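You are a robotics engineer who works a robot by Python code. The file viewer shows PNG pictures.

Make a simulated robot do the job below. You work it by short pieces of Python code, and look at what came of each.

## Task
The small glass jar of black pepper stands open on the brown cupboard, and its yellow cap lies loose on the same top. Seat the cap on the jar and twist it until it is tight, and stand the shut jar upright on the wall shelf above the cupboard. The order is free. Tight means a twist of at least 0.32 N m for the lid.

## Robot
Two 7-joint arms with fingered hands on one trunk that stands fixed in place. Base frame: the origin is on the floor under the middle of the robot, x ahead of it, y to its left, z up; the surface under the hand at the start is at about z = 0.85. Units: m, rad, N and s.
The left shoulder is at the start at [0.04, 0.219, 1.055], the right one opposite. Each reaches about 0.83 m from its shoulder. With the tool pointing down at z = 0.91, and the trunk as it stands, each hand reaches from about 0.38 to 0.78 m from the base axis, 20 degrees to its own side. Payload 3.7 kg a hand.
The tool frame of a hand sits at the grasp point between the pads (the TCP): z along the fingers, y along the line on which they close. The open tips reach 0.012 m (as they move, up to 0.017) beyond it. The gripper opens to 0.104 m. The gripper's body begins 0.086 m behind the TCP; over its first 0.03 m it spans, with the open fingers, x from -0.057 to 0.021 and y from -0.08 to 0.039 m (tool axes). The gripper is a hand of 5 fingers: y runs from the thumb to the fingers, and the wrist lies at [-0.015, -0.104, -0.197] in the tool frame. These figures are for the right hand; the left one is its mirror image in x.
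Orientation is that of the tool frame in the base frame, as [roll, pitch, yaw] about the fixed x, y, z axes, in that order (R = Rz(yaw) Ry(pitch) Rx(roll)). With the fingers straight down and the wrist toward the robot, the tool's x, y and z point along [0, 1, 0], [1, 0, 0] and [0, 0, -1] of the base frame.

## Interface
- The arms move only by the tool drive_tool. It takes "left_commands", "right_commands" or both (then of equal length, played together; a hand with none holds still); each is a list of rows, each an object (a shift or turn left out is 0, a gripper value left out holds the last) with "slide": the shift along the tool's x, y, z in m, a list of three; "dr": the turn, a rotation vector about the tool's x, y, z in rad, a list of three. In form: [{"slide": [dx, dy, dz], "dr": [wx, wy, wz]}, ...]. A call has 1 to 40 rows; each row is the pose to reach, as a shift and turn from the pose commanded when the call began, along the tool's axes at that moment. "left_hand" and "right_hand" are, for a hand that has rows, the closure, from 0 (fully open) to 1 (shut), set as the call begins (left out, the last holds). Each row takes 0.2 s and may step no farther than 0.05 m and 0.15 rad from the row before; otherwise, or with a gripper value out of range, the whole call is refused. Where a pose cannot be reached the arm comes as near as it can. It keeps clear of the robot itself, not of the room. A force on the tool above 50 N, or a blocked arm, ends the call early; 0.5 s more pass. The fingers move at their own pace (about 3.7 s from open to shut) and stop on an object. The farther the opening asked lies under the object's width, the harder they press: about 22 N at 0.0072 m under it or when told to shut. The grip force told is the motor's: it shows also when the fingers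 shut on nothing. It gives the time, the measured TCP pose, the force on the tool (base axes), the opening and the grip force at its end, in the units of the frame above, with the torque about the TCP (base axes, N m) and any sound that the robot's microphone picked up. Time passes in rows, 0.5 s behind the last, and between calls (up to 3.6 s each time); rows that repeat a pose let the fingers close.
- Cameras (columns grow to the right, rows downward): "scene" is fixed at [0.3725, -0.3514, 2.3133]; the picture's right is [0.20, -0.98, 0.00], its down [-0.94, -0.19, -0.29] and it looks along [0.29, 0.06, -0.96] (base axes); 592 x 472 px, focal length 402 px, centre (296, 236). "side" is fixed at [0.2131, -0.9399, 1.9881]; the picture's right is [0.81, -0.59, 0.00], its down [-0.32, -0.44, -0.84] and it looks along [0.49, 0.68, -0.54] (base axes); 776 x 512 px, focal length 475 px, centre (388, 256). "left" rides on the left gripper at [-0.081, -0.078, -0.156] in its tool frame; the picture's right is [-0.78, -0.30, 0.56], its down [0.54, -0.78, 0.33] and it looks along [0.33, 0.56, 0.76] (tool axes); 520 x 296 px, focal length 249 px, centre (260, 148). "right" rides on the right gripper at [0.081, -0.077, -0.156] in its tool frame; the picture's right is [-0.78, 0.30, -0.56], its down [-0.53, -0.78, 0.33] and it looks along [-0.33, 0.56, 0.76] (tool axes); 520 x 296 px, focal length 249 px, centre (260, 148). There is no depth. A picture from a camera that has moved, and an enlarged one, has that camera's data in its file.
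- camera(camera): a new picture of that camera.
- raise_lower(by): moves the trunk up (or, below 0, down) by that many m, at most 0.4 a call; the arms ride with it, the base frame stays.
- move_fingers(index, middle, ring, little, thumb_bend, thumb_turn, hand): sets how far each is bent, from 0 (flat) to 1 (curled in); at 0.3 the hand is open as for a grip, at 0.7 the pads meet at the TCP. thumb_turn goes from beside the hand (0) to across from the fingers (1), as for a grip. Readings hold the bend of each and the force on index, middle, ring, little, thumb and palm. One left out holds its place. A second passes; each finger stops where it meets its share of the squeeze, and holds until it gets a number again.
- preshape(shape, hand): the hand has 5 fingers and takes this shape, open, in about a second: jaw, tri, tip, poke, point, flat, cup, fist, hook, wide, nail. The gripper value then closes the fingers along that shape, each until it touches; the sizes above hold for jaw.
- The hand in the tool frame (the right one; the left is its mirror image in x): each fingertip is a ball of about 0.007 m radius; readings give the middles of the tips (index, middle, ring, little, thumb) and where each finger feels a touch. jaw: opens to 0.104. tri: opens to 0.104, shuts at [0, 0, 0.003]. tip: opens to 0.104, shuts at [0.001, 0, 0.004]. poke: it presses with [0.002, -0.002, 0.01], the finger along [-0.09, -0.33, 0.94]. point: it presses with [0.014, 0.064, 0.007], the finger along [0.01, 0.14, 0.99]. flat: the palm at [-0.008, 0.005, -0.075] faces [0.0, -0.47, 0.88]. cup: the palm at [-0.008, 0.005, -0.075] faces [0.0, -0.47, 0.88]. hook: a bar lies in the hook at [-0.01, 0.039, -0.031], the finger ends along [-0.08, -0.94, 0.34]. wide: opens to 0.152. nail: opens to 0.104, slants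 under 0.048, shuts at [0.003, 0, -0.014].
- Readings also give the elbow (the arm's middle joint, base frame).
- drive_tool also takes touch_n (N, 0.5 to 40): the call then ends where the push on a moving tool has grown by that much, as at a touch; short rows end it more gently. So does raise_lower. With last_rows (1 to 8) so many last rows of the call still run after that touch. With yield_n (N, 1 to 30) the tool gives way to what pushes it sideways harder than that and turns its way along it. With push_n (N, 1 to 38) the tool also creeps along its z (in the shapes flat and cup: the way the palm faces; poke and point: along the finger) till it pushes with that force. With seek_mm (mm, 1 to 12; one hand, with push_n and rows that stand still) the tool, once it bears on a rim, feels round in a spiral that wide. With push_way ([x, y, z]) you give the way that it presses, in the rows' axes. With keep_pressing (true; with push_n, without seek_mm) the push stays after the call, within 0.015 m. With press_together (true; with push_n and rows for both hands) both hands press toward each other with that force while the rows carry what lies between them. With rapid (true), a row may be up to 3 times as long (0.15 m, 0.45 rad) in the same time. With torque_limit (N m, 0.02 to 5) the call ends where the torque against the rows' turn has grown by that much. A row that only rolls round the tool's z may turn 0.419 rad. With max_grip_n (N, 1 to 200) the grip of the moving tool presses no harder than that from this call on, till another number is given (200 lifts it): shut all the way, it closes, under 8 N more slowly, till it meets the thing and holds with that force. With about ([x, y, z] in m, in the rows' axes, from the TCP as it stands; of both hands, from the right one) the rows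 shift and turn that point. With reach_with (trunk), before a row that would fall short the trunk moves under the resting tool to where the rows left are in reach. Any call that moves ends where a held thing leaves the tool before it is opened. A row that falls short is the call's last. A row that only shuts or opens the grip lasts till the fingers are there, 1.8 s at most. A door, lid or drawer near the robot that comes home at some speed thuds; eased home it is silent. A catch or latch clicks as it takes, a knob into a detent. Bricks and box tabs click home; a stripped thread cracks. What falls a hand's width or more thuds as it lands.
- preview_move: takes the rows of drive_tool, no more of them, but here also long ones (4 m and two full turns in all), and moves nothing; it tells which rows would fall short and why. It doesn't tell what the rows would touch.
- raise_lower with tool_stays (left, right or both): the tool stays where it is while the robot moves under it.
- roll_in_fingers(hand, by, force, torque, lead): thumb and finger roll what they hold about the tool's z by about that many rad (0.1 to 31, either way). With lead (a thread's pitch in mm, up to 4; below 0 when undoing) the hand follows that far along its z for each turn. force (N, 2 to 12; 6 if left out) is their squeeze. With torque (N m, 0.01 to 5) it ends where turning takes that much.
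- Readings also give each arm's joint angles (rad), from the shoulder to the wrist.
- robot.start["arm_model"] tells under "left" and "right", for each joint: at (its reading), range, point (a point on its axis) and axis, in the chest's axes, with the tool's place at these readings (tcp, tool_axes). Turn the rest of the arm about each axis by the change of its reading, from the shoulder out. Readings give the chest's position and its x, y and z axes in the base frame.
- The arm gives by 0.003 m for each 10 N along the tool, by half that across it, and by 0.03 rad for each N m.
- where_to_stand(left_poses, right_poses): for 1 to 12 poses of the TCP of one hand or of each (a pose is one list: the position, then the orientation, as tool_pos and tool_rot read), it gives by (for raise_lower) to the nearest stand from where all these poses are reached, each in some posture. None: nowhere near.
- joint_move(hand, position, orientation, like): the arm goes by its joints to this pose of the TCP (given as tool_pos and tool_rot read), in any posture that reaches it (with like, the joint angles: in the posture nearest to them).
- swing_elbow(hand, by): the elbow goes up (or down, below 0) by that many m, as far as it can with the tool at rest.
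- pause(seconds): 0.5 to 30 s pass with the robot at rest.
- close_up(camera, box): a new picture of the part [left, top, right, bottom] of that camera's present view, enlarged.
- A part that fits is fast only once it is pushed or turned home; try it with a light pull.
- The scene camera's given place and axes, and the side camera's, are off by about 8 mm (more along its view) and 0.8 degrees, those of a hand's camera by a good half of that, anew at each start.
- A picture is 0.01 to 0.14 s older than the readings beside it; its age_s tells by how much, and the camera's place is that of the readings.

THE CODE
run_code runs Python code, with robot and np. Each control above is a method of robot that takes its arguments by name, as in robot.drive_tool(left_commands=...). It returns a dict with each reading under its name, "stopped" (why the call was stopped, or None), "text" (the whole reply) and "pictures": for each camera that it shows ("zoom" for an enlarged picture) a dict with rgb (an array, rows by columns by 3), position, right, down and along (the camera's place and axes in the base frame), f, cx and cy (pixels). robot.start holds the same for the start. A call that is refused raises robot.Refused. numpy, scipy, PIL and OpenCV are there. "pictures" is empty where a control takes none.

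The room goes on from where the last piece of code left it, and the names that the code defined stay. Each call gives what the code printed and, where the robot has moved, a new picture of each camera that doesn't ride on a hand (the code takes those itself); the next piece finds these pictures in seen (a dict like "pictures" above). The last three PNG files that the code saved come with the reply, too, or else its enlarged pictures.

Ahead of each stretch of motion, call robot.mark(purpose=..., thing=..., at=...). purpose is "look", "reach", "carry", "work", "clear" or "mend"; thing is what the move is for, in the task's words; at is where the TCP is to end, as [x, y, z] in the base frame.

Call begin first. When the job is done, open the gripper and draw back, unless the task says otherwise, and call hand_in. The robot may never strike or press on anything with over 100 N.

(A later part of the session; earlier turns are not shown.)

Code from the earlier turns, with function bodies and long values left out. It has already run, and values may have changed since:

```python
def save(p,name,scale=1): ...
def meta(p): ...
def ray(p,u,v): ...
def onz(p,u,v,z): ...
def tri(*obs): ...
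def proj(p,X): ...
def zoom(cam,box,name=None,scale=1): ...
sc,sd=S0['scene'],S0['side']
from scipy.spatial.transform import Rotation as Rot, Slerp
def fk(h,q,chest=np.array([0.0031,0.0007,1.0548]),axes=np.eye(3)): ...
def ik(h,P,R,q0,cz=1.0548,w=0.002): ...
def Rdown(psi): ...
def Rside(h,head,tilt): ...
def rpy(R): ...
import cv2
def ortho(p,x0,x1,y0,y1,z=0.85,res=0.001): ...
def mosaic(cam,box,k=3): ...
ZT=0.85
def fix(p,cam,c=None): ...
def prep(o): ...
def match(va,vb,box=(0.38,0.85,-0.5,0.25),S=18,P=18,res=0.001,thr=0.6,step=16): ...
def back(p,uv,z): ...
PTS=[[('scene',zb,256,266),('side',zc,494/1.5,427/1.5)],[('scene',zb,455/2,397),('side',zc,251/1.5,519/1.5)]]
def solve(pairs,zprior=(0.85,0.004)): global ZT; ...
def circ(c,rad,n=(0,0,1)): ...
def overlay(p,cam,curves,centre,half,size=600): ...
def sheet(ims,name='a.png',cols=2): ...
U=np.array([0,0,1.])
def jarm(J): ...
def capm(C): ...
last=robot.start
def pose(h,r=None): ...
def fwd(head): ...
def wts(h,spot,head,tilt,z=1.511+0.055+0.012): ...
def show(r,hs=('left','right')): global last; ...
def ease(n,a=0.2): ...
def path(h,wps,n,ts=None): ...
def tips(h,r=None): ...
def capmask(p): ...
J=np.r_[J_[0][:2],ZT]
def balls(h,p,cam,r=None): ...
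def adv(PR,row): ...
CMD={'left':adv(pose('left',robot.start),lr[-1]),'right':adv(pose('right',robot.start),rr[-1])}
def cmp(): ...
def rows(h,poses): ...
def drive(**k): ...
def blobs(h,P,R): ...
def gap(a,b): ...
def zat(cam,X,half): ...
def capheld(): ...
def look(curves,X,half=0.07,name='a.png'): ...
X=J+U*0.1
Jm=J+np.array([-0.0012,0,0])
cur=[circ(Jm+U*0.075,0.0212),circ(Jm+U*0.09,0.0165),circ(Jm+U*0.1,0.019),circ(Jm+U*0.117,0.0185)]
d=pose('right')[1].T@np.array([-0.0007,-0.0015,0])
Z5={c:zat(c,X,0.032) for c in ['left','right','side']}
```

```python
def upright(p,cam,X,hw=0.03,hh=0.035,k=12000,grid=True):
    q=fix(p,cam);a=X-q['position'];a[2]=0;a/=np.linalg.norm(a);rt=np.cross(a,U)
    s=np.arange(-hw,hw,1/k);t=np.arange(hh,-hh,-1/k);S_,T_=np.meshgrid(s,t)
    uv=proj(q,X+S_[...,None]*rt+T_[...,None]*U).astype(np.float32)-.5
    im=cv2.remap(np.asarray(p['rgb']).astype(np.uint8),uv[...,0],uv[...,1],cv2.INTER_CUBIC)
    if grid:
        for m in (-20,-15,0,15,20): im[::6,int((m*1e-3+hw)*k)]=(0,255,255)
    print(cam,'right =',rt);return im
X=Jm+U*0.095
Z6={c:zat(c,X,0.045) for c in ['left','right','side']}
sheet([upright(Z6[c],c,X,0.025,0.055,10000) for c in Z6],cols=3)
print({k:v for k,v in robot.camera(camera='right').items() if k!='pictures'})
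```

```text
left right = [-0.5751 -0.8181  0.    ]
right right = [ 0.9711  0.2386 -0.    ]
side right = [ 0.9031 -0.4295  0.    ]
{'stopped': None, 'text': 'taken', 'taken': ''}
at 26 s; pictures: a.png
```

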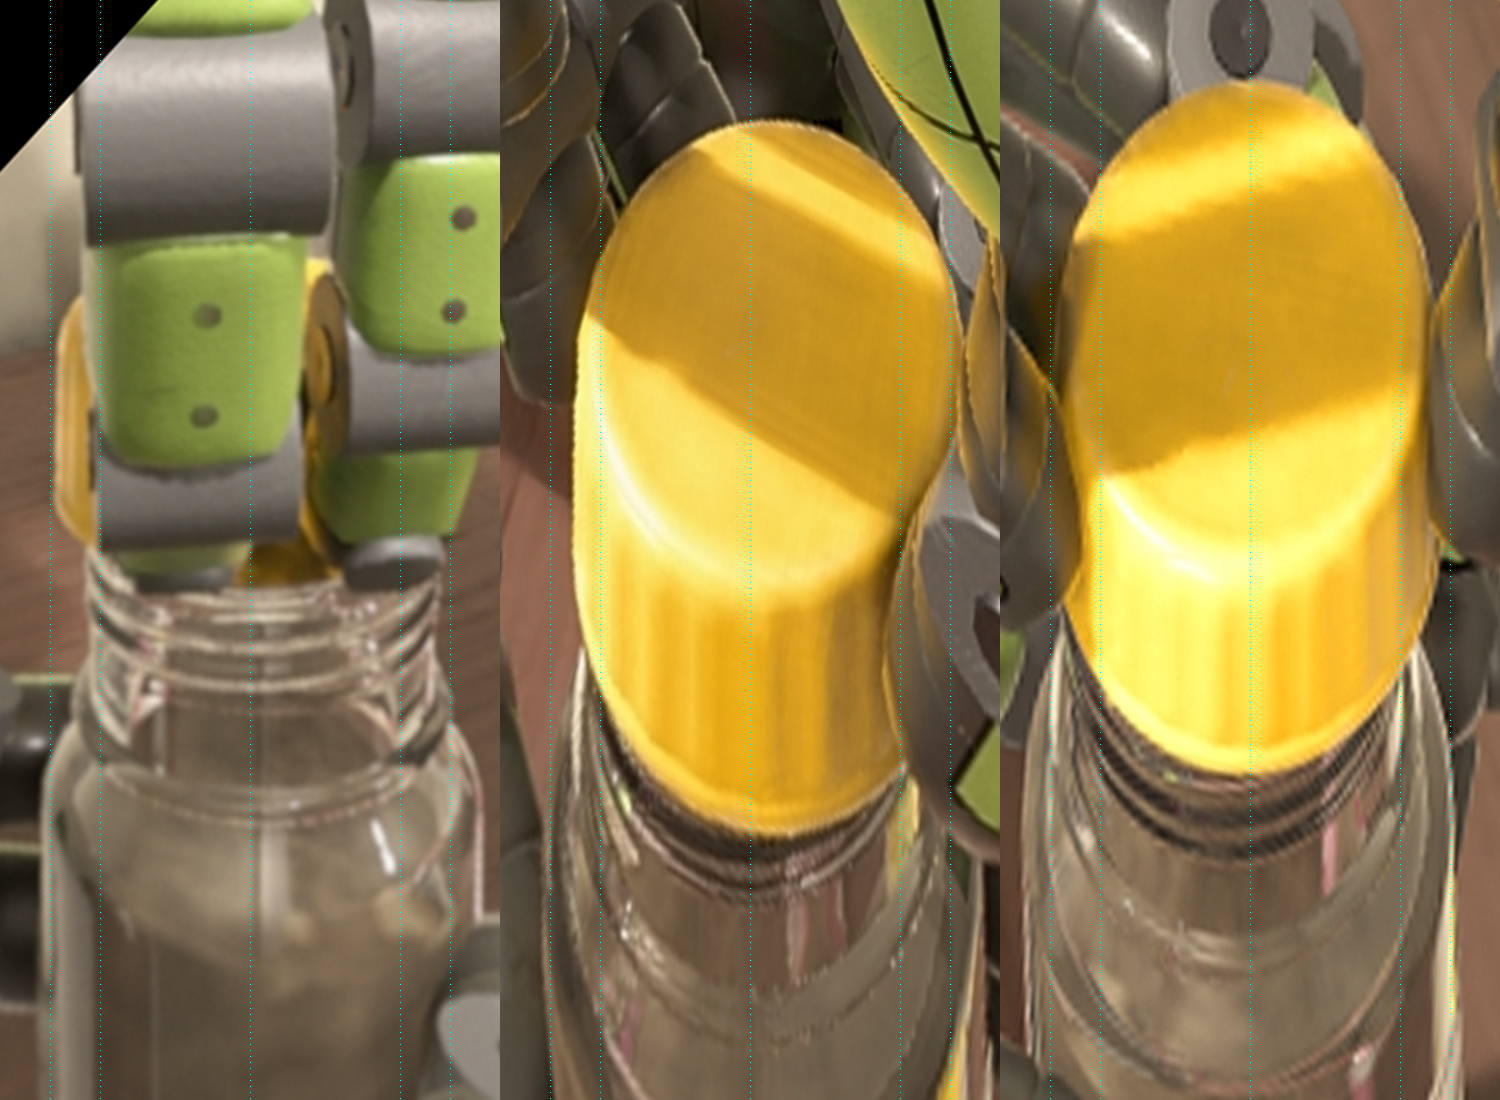

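```python
robot.mark(purpose='work',thing='yellow cap',at=[0.5346,-0.2592,0.953])
d=pose('right')[1].T@np.array([-0.0008,-0.001,0])
drive(right_commands=[{'slide':(d*min(1,(i+1)/2)).tolist()} for i in range(7)],push_n=5)
print(last['left_wrist_force'],last['left_finger forces'])
def ups():
    Z={c:zat(c,X,0.045) for c in ['left','right','side']}
    sheet([upright(Z[c],c,X,0.025,0.055,10000) for c in Z],cols=3);return Z
Z7=ups()
```

```text
t 28.2 stopped: None | chest [0.0038, -0.0008, 1.2291]
["right joints allow a turn about the tool's z of: [5.061, -0.524]"]
right {'tool_pos': [0.5351, -0.2591, 0.9547], 'tool_rot': [3.138, 0.0, -2.097], 'wrist_force': [0.8, 1.1, 0.4], 'mean force': [0.14, 0.5, 0.64], 'torque': [-0.02, 0.04, 0.0], 'grip_width': 0.0269, 'finger_force': 21.4, 'shape': 'tri', 'bend': [0.59, 0.59, 1.0, 1.0, 0.57, 1.0], 'finger forces': [12.5, 13.7, 0.0, 0.0, 21.2, 0.0], 'fingertips': [[0.009, 0.0204, 0.0045], [-0.0092, 0.0208, 0.0038], [-0.0249, -0.0036, -0.0666], [-0.037, -0.0051, -0.0706], [0.0007, -0.0236, 0.003]], 'touch': [[0.007, 0.017, 0.005], [-0.0074, 0.0184, 0.0048], None, None, [0.0005, -0.0191, 0.0031]], 'joint angles': [1.419, 0.377, -1.466, 0.515, 1.873, -1.976, -2.414], 'elbow': [0.3368, -0.3179, 1.1848]}
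[0.7, -1.4, 1.1] [10.7, 10.6, 0.1, 0.0, 21.3, 0.1]
left right = [-0.5767 -0.817   0.    ]
right right = [ 0.9726  0.2326 -0.    ]
side right = [ 0.9031 -0.4295  0.    ]
at 28 s; pictures: scene, side, a.png
```

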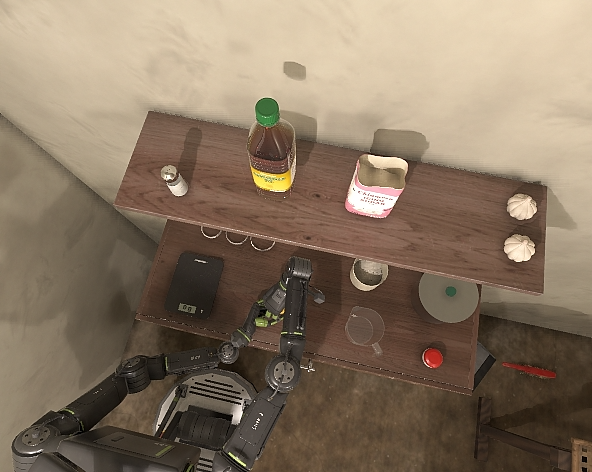

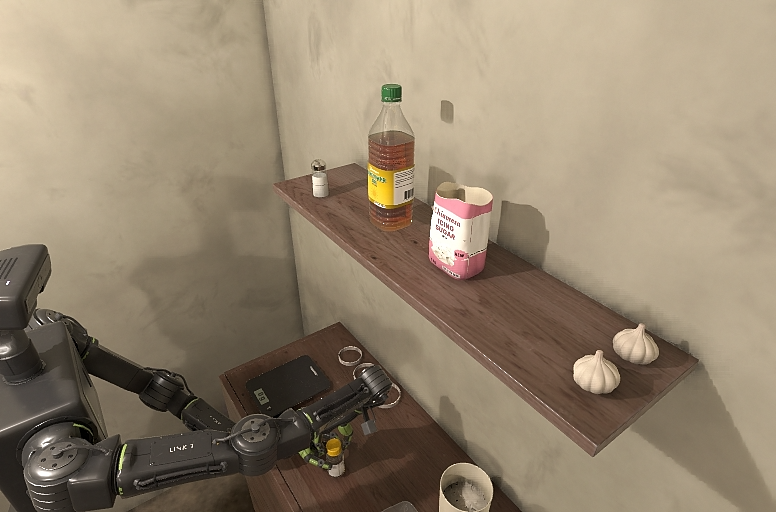

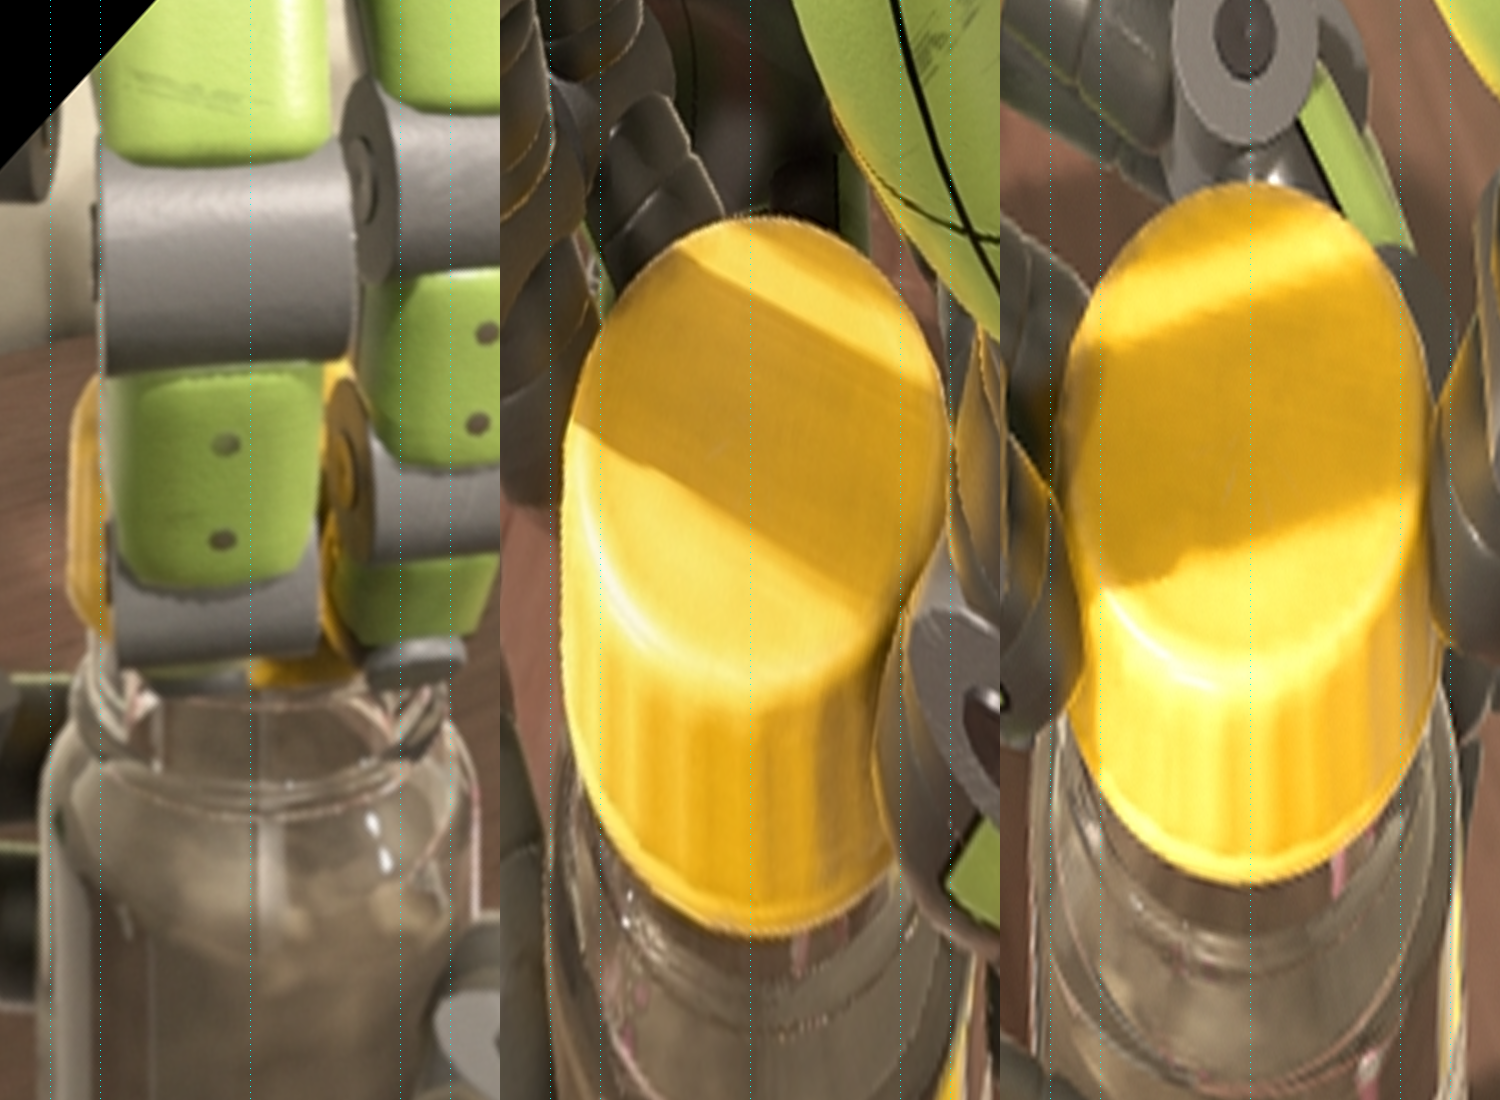

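```python
def turnrows(total,step=0.14,lead=0):
    a=[0]*lead;x=0;s=0.05
    while x<total-1e-6:
        x=min(total,x+min(s,step));s+=0.05;a.append(x)
    return [{'dr':[0,0,float(v)]} for v in a]
print(robot.preview_move(right_commands=turnrows(4.9))['text'].split('\n')[0])
def psi(): y=pose('right')[1][:,1];return np.degrees(np.arctan2(y[1],y[0]))
robot.mark(purpose='work',thing='yellow cap',at=[0.535,-0.259,0.950])
drive(right_commands=turnrows(2.4,lead=4),push_n=6,torque_limit=0.18,about=[0,-0.0005,0])
print(psi(),last['left_wrist_force'],last['left_torque'],last['left_finger forces'])
Z8=look([],J+U*0.07,0.07)
```

```text
every row is in reach
t 33.3 stopped: None | chest [0.0031, -0.0027, 1.2301]
["right joints allow a turn about the tool's z of: [2.793, -2.967]"]
right {'tool_pos': [0.5373, -0.2586, 0.95], 'tool_rot': [3.133, -0.003, 1.794], 'wrist_force': [0.5, 1.7, 5.1], 'torque': [0.07, -0.1, 0.03], 'grip_width': 0.0271, 'finger_force': 22.3, 'shape': 'tri', 'bend': [0.59, 0.6, 1.0, 1.0, 0.57, 1.0], 'finger forces': [13.8, 12.7, 0.0, 0.0, 21.0, 0.0], 'fingertips': [[0.009, 0.0204, 0.0045], [-0.0079, 0.0215, 0.0041], [-0.0249, -0.0036, -0.0666], [-0.037, -0.0051, -0.0706], [0.0014, -0.024, 0.0034]], 'touch': [[0.0081, 0.0168, 0.004], [-0.0073, 0.0169, 0.0038], None, None, [0.001, -0.02, 0.0031]], 'joint angles': [1.168, 1.028, -1.309, 1.805, 0.97, -0.983, 0.656], 'elbow': [0.2091, -0.4808, 1.1653]}
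12.787151443977898 [-0.9, -1.8, 0.0] [0.0, 0.03, -0.02] [10.6, 10.2, 0.0, 0.0, 21.5, 0.1]
at 33 s; pictures: scene, side, a.png
```

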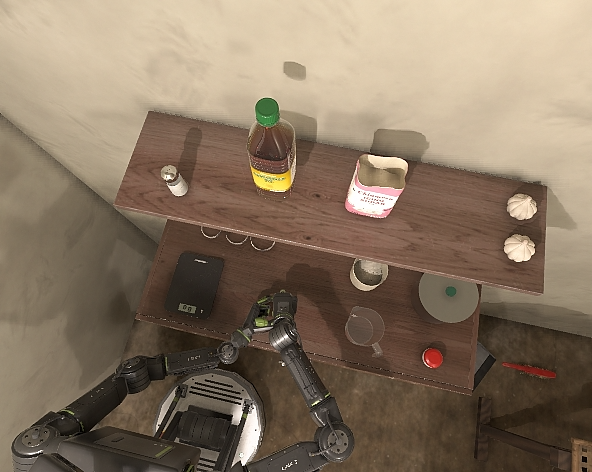

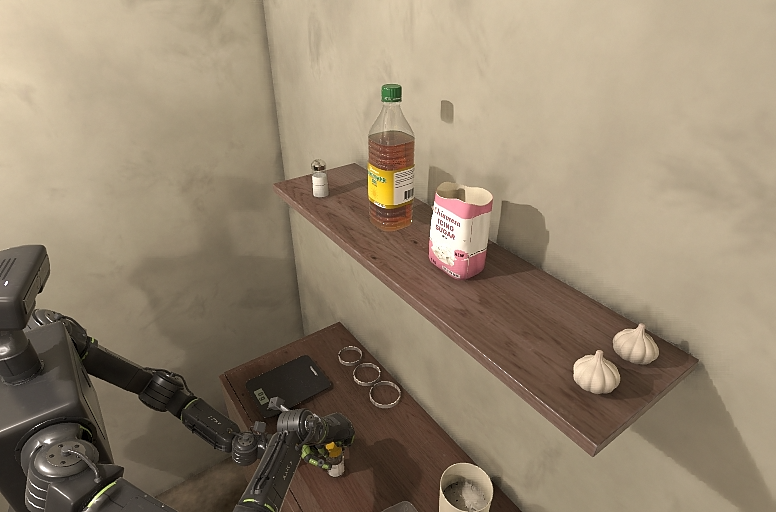

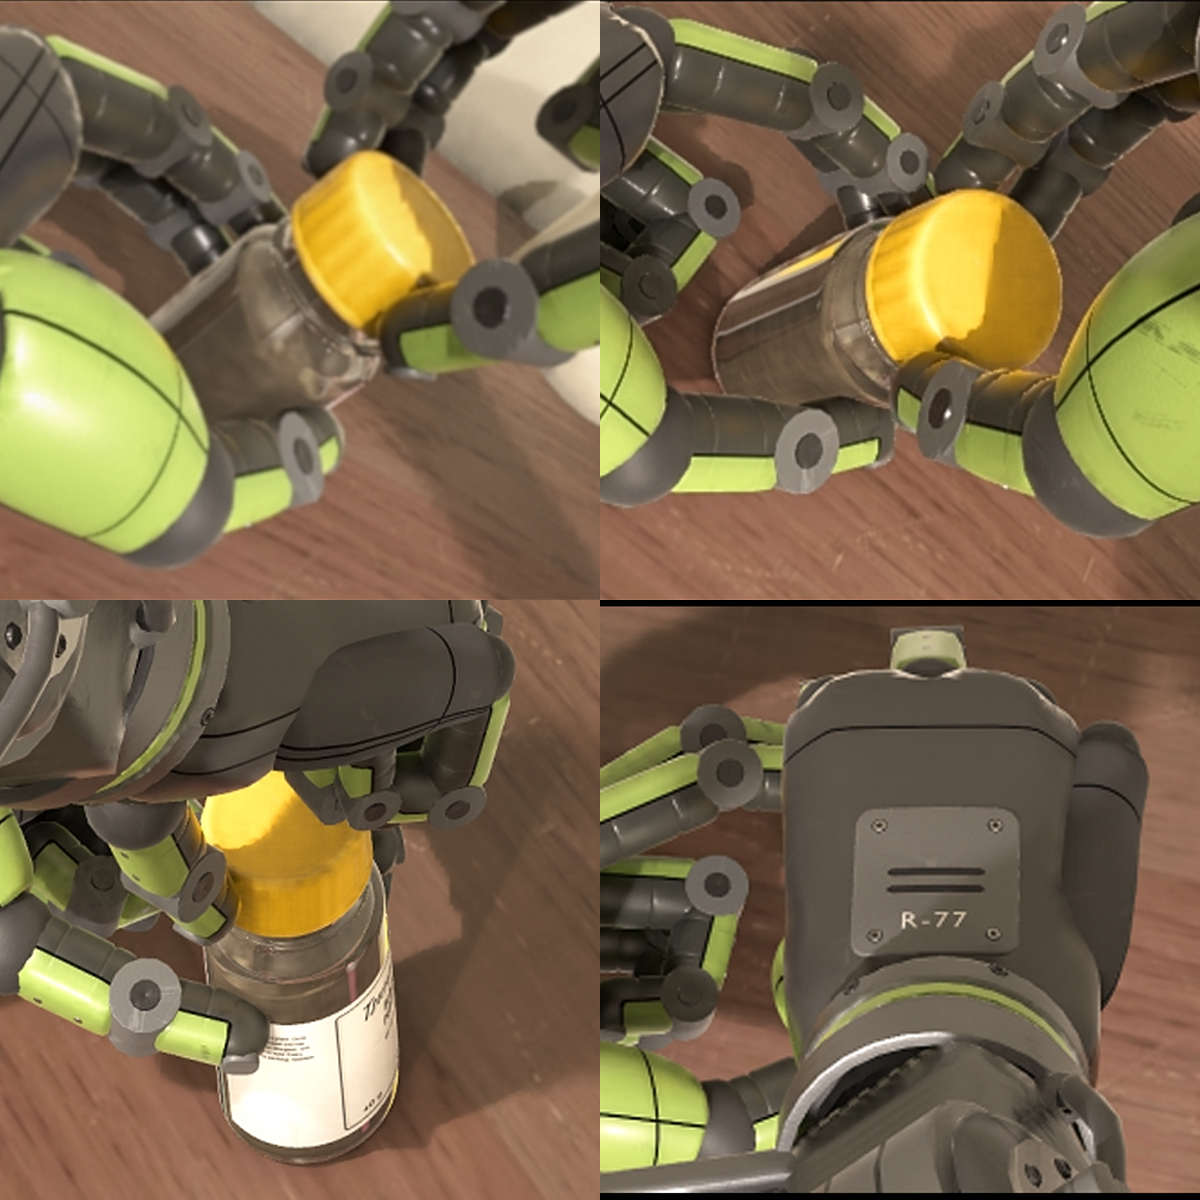

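```python
tr=turnrows(2.55,0.11)
print(robot.preview_move(right_commands=tr)['text'].split('\n')[0])
robot.mark(purpose='work',thing='yellow cap',at=[0.536,-0.259,0.948])
drive(right_commands=tr,push_n=5,torque_limit=0.18,about=[0,-0.0005,0])
print(psi(),last['left_wrist_force'],last['left_torque'],last['left_finger forces'])
Z9=look([],J+U*0.07,0.07)
```

```text
every row is in reach
t 38.2 stopped: stopped in row 22 (right hand): the torque grew by the amount asked; the commanded pose is now the measured one | chest [0.0039, -0.0024, 1.2301]
["right joints allow a turn about the tool's z of: [0.524, -5.236]", 'stopped in row 22 (right hand): the torque grew by the amount asked; the commanded pose is now the measured one']
right {'tool_pos': [0.5363, -0.2596, 0.9488], 'tool_rot': [3.138, -0.003, -0.418], 'wrist_force': [0.2, -1.0, 1.6], 'torque': [-0.05, 0.02, 0.23], 'grip_width': 0.0279, 'finger_force': 22.1, 'shape': 'tri', 'bend': [0.61, 0.59, 1.0, 1.0, 0.58, 1.0], 'finger forces': [14.1, 11.4, 0.1, 0.0, 22.1, 0.0], 'fingertips': [[0.0099, 0.0195, 0.0022], [-0.0093, 0.0204, 0.0043], [-0.0249, -0.0036, -0.0666], [-0.037, -0.0051, -0.0706], [-0.0034, -0.0253, 0.0027]], 'touch': [[0.0072, 0.0162, 0.0031], [-0.0081, 0.0174, 0.0039], None, None, [-0.003, -0.0204, 0.0036]], 'joint angles': [1.433, 0.44, -1.604, 1.169, 1.208, -2.028, 2.681], 'elbow': [0.3308, -0.3365, 1.1886]}
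-113.9502533698628 [-0.5, -1.1, 1.6] [0.02, 0.0, -0.18] [11.3, 10.1, 0.1, 0.1, 21.5, 0.0]
at 38 s; pictures: scene, side, a.png
```

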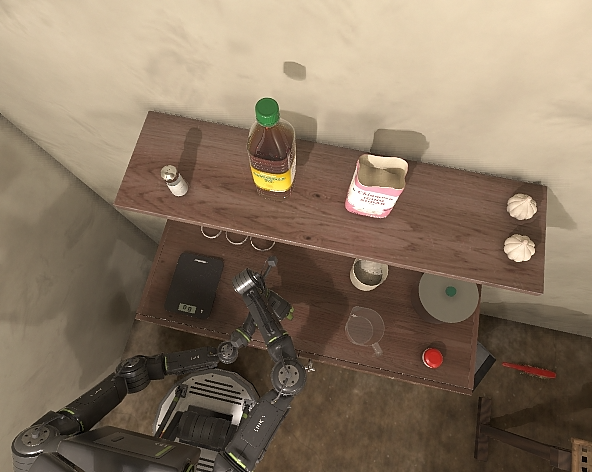

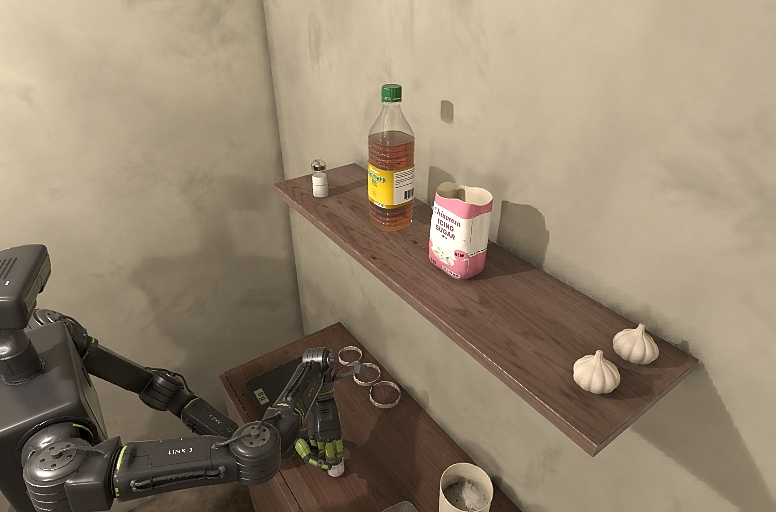

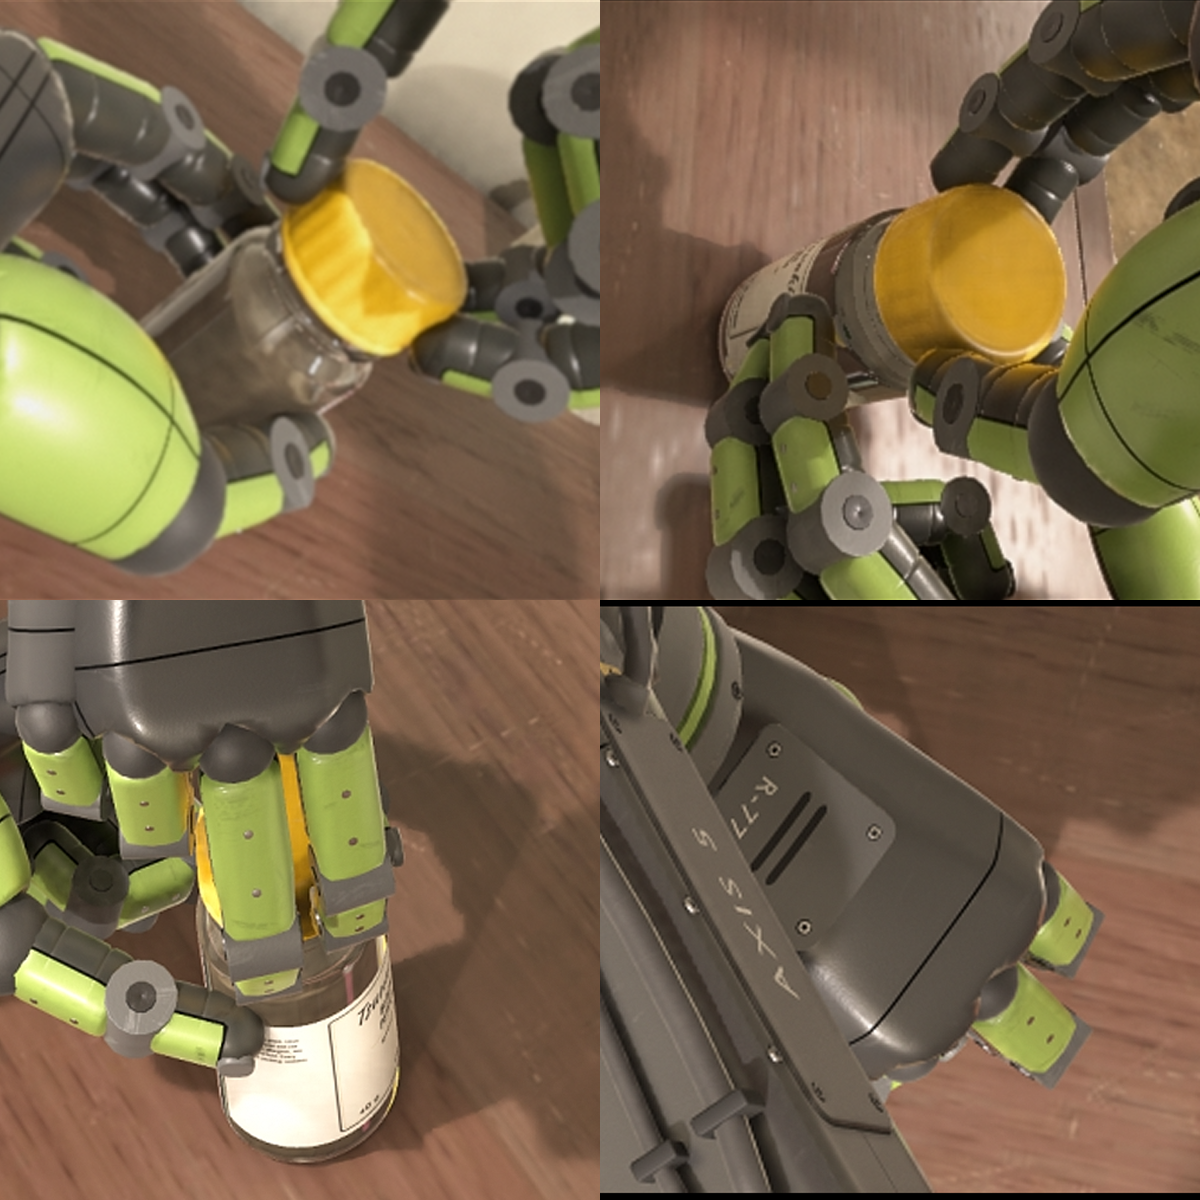

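```python
print({k:last[k] for k in ('left_fingertips','left_touch','left_tool_pos','left_tool_rot')})
tr=[{'dr':[0,0,0.03*(i+1)]} for i in range(18)]
print(robot.preview_move(right_commands=tr)['text'].split('\n')[0])
robot.mark(purpose='work',thing='yellow cap',at=[0.536,-0.259,0.948])
drive(right_commands=tr,push_n=4,torque_limit=0.22)
print(psi(),{k:last[k] for k in ('left_wrist_force','left_torque','left_finger forces','left_fingertips','left_touch','left_tool_pos','left_tool_rot')})
Z10=look([],J+U*0.07,0.07)
```

```text
{'left_fingertips': [[-0.0094, 0.0244, 0.0032], [0.0086, 0.0251, 0.0037], [0.0267, -0.0039, -0.0651], [0.0377, -0.0059, -0.0707], [-0.0006, -0.0259, 0.0033]], 'left_touch': [[-0.008, 0.0203, 0.0047], [0.0089, 0.0211, 0.0044], None, None, [-0.0004, -0.0208, 0.0024]], 'left_tool_pos': [0.5346, -0.2562, 0.9072], 'left_tool_rot': [-3.134, 1.36, 2.0]}
every row is in reach
t 41.3 stopped: stopped in row 7 (right hand): the torque grew by the amount asked; the commanded pose is now the measured one | chest [0.004, -0.0021, 1.2301]
["right joints allow a turn about the tool's z of: [0.349, -5.411]", 'stopped in row 7 (right hand): the torque grew by the amount asked; the commanded pose is now the measured one']
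right {'tool_pos': [0.5355, -0.2598, 0.949], 'tool_rot': [3.138, -0.005, -0.59], 'wrist_force': [-1.3, -0.5, 0.7], 'torque': [-0.08, 0.06, 0.4], 'grip_width': 0.0277, 'finger_force': 22.1, 'shape': 'tri', 'bend': [0.6, 0.6, 1.0, 1.0, 0.58, 1.0], 'finger forces': [16.0, 10.7, 0.1, 0.0, 21.4, 0.0], 'fingertips': [[0.0086, 0.0201, 0.0045], [-0.0093, 0.0204, 0.0043], [-0.0249, -0.0036, -0.0666], [-0.037, -0.0051, -0.0706], [-0.0006, -0.0255, 0.0028]], 'touch': [[0.0065, 0.0171, 0.0032], [-0.0069, 0.0169, 0.0037], None, None, [0.0014, -0.0198, 0.0024]], 'joint angles': [1.45, 0.401, -1.635, 1.061, 1.309, -2.033, 2.793], 'elbow': [0.3379, -0.3259, 1.1921]}
-123.80553913229787 {'left_wrist_force': [1.0, -0.5, -0.3], 'left_torque': [-0.03, -0.03, -0.39], 'left_finger forces': [11.9, 10.6, 0.1, 0.0, 21.3, 0.0], 'left_fingertips': [[-0.0093, 0.0259, 0.0048], [0.0092, 0.026, 0.005], [0.0267, -0.0039, -0.0651], [0.0377, -0.0059, -0.0707], [0.0001, -0.0254, 0.0027]], 'left_touch': [[-0.0091, 0.022, 0.0052], [0.0094, 0.0217, 0.0048], None, None, [0.0002, -0.0202, 0.0024]], 'left_tool_pos': [0.534, -0.2582, 0.9082], 'left_tool_rot': [-3.138, 1.358, 1.976]}
at 41 s; pictures: scene, side, a.png
```

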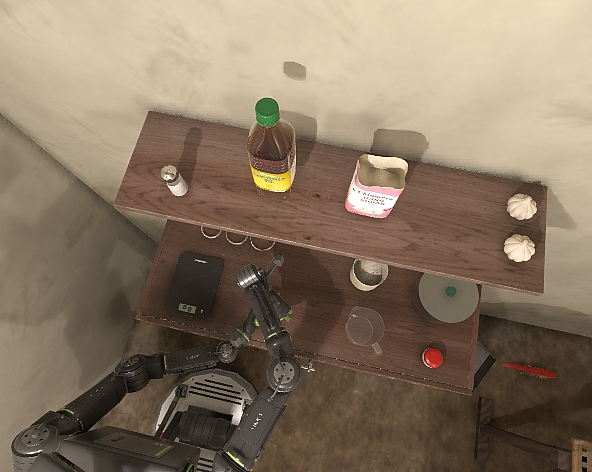

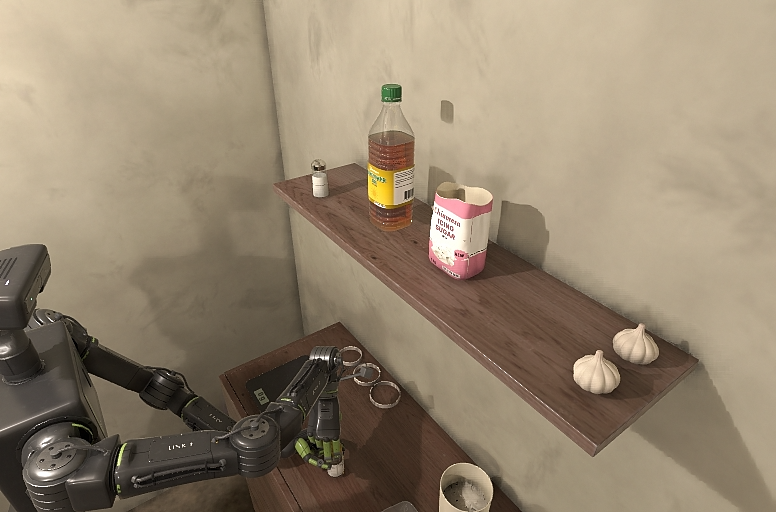

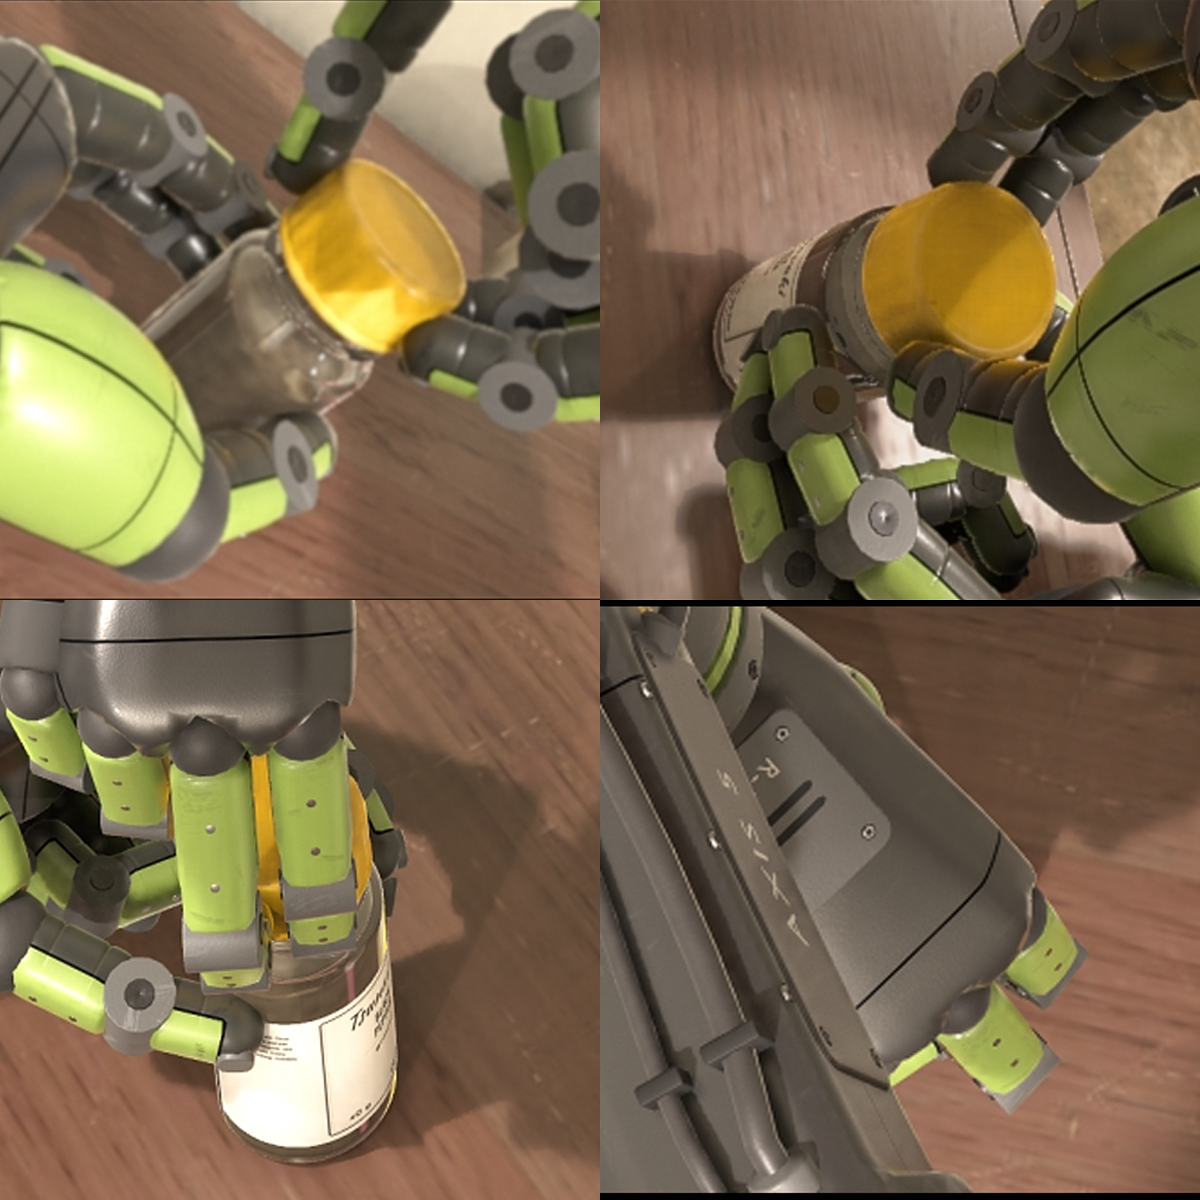

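```python
P0,R0=CMD['right'];E=np.array([0.47,-0.42,1.08])
Rw=[(P0,R0)]*4+path('right',[(P0+U*0.035,R0),(np.array([0.51,-0.32,1.055]),Rdown(-85)),(E,Rdown(-40))],18,[0.22,0.6,1])
rr=rows('right',Rw)
pv=robot.preview_move(right_commands=rr)['text'].split('\n')[0];print(pv)
if pv.startswith('every'):
    robot.mark(purpose='clear',thing='yellow cap',at=E.tolist())
    drive(right_commands=rr,right_hand=0.25)
    print({k:last[k] for k in ('left_wrist_force','left_torque','left_finger forces','left_fingertips','left_touch','left_tool_pos','left_tool_rot')});cmp()
    Z={c:zat(c,J+U*0.06,0.08) for c in ['left','side']}
    sheet([upright(Z[c],c,Jm+U*0.055,0.04,0.09,6000) for c in Z],cols=2)
for n,a,b in [('FL',(114,204.5),(273,185)),('BL',(149,111),(355,163)),('salt',(167.5,170),(318.5,160))]:
    print(n,tri((fix(sc,'scene'),*a),(fix(sd,'side'),*b)))
for o in PTS: print(tri(*[(fix(p,c),u,v) for c,p,u,v in o]))
```

```text
right max step 0.021 0.136
every row is in reach
t 47.6 stopped: None | chest [0.0015, -0.0039, 1.23]
["right joints allow a turn about the tool's z of: [2.094, -3.665]"]
right {'tool_pos': [0.4694, -0.4194, 1.0796], 'tool_rot': [3.141, -0.003, 0.863], 'wrist_force': [-0.5, 0.6, -0.6], 'torque': [-0.02, -0.02, -0.01], 'grip_width': 0.0784, 'finger_force': 0.1, 'shape': 'tri', 'bend': [0.4, 0.4, 0.95, 0.96, 0.4, 0.99], 'finger forces': [0.0, 0.0, 0.0, 0.0, 0.1, 0.0], 'fingertips': [[0.0089, 0.0457, 0.004], [-0.008, 0.0465, 0.0042], [-0.0256, -0.0061, -0.0545], [-0.0365, -0.0088, -0.0622], [0.0, -0.047, 0.0027]], 'joint angles': [2.126, 1.3, -2.049, 1.976, 1.089, -1.435, 1.395], 'elbow': [0.1317, -0.5212, 1.2769]}
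{'left_wrist_force': [0.0, 0.6, 1.7], 'left_torque': [0.04, 0.04, -0.01], 'left_finger forces': [10.7, 10.4, 0.0, 0.0, 21.1, 0.0], 'left_fingertips': [[-0.0076, 0.0248, 0.0045], [0.0094, 0.0254, 0.0037], [0.0267, -0.0039, -0.0651], [0.0377, -0.0059, -0.0707], [0.0001, -0.0263, 0.0038]], 'left_touch': [[-0.0078, 0.0204, 0.0023], [0.009, 0.0206, 0.0037], None, None, [-0.0001, -0.021, 0.0021]], 'left_tool_pos': [0.5338, -0.2584, 0.9081], 'left_tool_rot': [-3.131, 1.358, 1.996]}
left meas-cmd [-0.0042 -0.0012  0.0014] [ 0.0021  0.0034 -0.0215]
right meas-cmd [-0.0006  0.0006 -0.0004] [ 0.0019 -0.0024 -0.0097]
left right = [-0.5832 -0.8124  0.    ]
side right = [ 0.9031 -0.4295  0.    ]
FL (array([0.6099, 0.1015, 1.5058]), [0.0001, 0.0001])
BL (array([0.8458, 0.1004, 1.5094]), [0.0007, 0.0007])
salt (array([ 0.6743, -0.0271,  1.5967]), [0.0002, 0.0002])
(array([ 0.7208, -0.3197,  1.5097]), [0.0002, 0.0002])
(array([ 0.6239, -0.3199,  1.5098]), [0.0, 0.0])
at 48 s; pictures: scene, side, a.png
```

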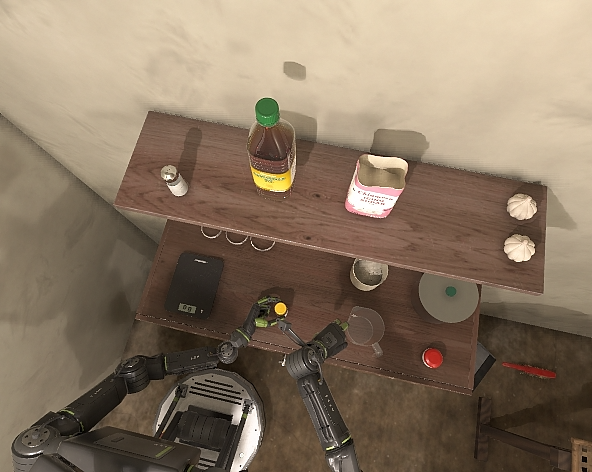

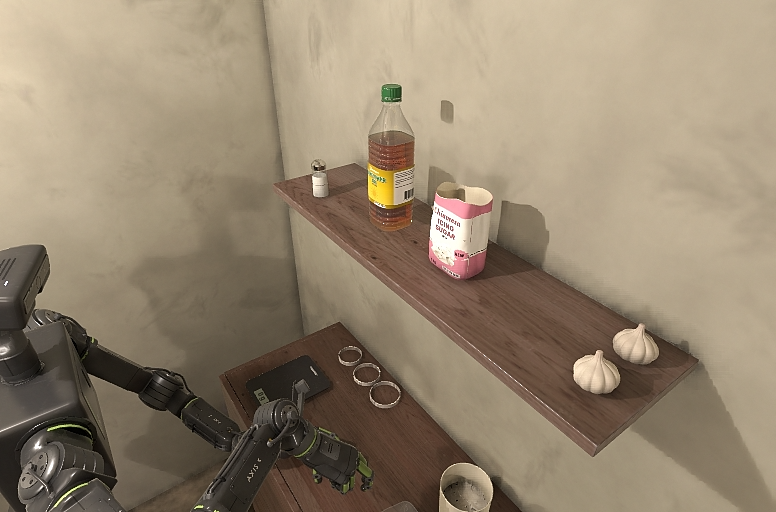

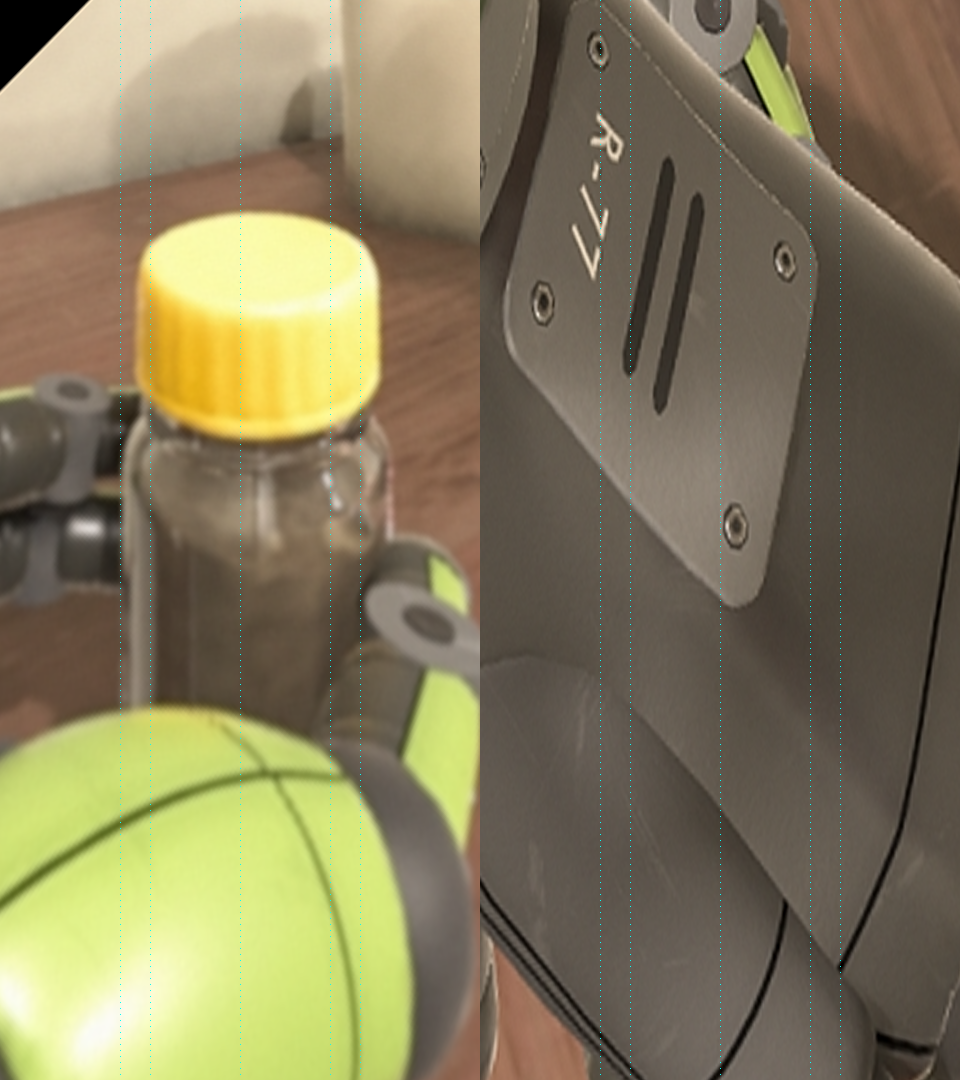

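```python
CMD['left']=pose('left');P0,R0=CMD['left']
ZS=1.5095;hgt=P0[2]-ZT
RS=Rot.from_euler('z',8,degrees=True).as_matrix()@R0
hd=np.degrees(np.arctan2(RS[1,2],RS[0,2]));print(hd,hgt)
SP=np.array([0.680,0.042,ZS]);PS=SP+U*hgt-0.003*fwd(hd)
wp=[(P0+[-0.003,0.012,0.06],R0),(np.array([0.515,-0.09,1.23]),R0),(np.array([0.515,0.035,1.50]),RS),(np.array([0.545,0.06,1.60]),RS),(np.array([0.62,0.056,1.605]),RS),(PS+U*0.018,RS)]
L=np.cumsum(np.linalg.norm(np.diff(np.array([P0]+[w[0] for w in wp]),axis=0),axis=1)*[1.2,1,1,1.15,1.3,1.4])
Lw=path('left',wp,36,L/L[-1]);lr=rows('left',Lw)
print('hand gap',min(gap(a,pose('right')) for a in Lw))
def boxd(p,lo,hi): return np.linalg.norm(np.maximum(0,np.maximum(np.array(lo)-p,p-np.array(hi))))
SH=([0.608,-0.8,1.48],[0.85,0.102,ZS])
print('shelf gap',[round(float(min(boxd(p,*SH)-r_ for p,r_ in blobs('left',*a)+[(a[0]-U*(hgt-0.02),0.028),(a[0]+U*0.03,0.025)])),3) for a in Lw[16:]])
print('salt gap',min(boxd(p,[0.674,-0.027,ZS],[0.674,-0.027,1.58])-0.021-r_ for a in Lw for p,r_ in blobs('left',*a)+[(a[0],0.025)]))
q=np.array(last['left_joint angles'])
for i,a in enumerate(Lw):
    q,e,pts=ik('left',a[0],a[1],q,1.23)
    if i%5==0: print(round(e,4),q.round(2),pts[3],pts[5])
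print(robot.preview_move(left_commands=lr)['text'])
```

```text
-58.25854271177391 0.058415322550794624
left max step 0.037 0.016
hand gap 0.13014078391101241
shelf gap [0.15, 0.124, 0.099, 0.073, 0.051, 0.036, 0.032, 0.032, 0.037, 0.051, 0.054, 0.041, 0.03, 0.029, 0.027, 0.022, 0.017, 0.013, 0.011, 0.01]
salt gap 0.025919873930643513
0.0 [ 0.65 -0.2  -1.28  1.03 -0.88 -0.65  3.  ] [0.2322 0.1382 0.9903] [ 0.3592 -0.1209  0.9372]
0.0 [ 0.72 -0.1  -1.27  1.32 -0.59 -0.79  2.73] [0.2516 0.168  0.9984] [ 0.3558 -0.1062  1.0053]
0.0 [ 0.9   0.14 -1.16  1.86 -0.16 -1.09  2.44] [0.2947 0.2451 1.0412] [ 0.345  -0.0237  1.1475]
0.0 [ 1.18  0.31 -0.91  2.09  0.31 -1.34  2.29] [0.3292 0.3021 1.1254] [0.3376 0.0648 1.2978]
0.0 [ 1.53  0.36 -0.66  1.95  0.67 -1.55  2.16] [0.3424 0.32   1.2349] [0.3275 0.1273 1.4556]
0.0 [ 1.92  0.29 -0.58  1.42  0.82 -1.56  1.9 ] [0.3238 0.3    1.3511] [0.3409 0.1688 1.613 ]
0.0 [ 2.01  0.14 -0.61  0.85  0.8  -1.25  1.63] [0.319  0.2525 1.3809] [0.4478 0.1651 1.6297]
0.0 [ 2.02  0.07 -0.61  0.65  0.81 -1.11  1.54] [0.3189 0.2311 1.3843] [0.4865 0.1562 1.6131]
every row is in reach
left fingertips at the last pose, as now bent (base frame): [[0.702, 0.055, 1.591], [0.7, 0.058, 1.574], [0.638, 0.103, 1.572], [0.632, 0.109, 1.563], [0.657, 0.03, 1.583]]
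at 48 s; pictures: scene, side
```

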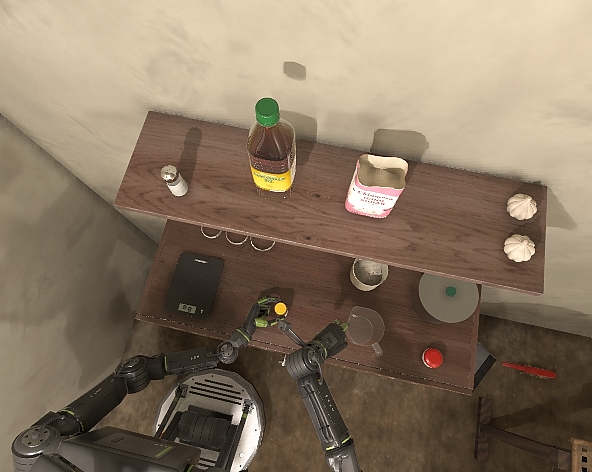

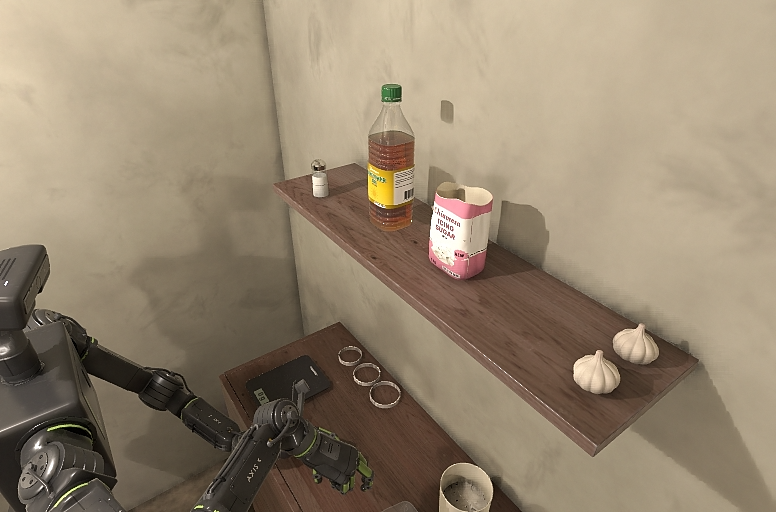

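```python
wp[2]=(np.array([0.505,0.035,1.50]),RS);wp[3]=(np.array([0.535,0.06,1.60]),RS)
Lw=path('left',wp,36,L/L[-1]);lr=rows('left',Lw)
pv=robot.preview_move(left_commands=lr)['text'].split('\n')[0];print(pv)
if pv.startswith('every'):
    robot.mark(purpose='carry',thing='pepper jar',at=PS.tolist())
    drive(left_commands=lr);cmp()
    Jn=pose('left')[0]+0.003*fwd(hd)-U*hgt;print(Jn)
    Z11={c:zat(c,Jn+U*0.04,0.11) for c in ['side','scene','left']}
    sheet([overlay(Z11[c],c,jarm(Jn),Jn+U*0.04,0.1,520) for c in Z11],cols=3)
```

```text
left max step 0.037 0.016
every row is in reach
t 55.7 stopped: None | chest [0.0022, -0.0016, 1.2293]
["left joints allow a turn about the tool's z of: [0.873, -0.175]"]
left {'tool_pos': [0.677, 0.0463, 1.5834], 'tool_rot': [-3.132, 1.36, 2.138], 'wrist_force': [0.5, 0.4, -1.5], 'torque': [0.01, -0.01, 0.02], 'grip_width': 0.0326, 'finger_force': 21.5, 'shape': 'tri', 'bend': [0.57, 0.57, 1.0, 1.0, 0.55, 1.0], 'finger forces': [9.7, 10.4, 0.0, 0.1, 20.7, 0.1], 'fingertips': [[-0.009, 0.0241, 0.0043], [0.009, 0.0237, 0.0042], [0.0267, -0.0039, -0.0651], [0.0377, -0.0059, -0.0707], [0.0001, -0.0263, 0.0038]], 'touch': [[-0.0085, 0.0202, 0.0027], [0.0095, 0.0201, 0.005], None, None, [0.0002, -0.0219, 0.0021]], 'joint angles': [2.032, 0.115, -0.695, 0.695, 0.876, -1.107, 1.58], 'elbow': [0.3196, 0.2425, 1.3841]}
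left meas-cmd [-0.0014  0.0017 -0.0025] [-0.0016 -0.0012  0.0034]
right meas-cmd [-0.0003  0.0009 -0.0009] [ 0.0019 -0.0024 -0.0097]
[0.6786 0.0437 1.525 ]
at 56 s; pictures: scene, side, a.png
```

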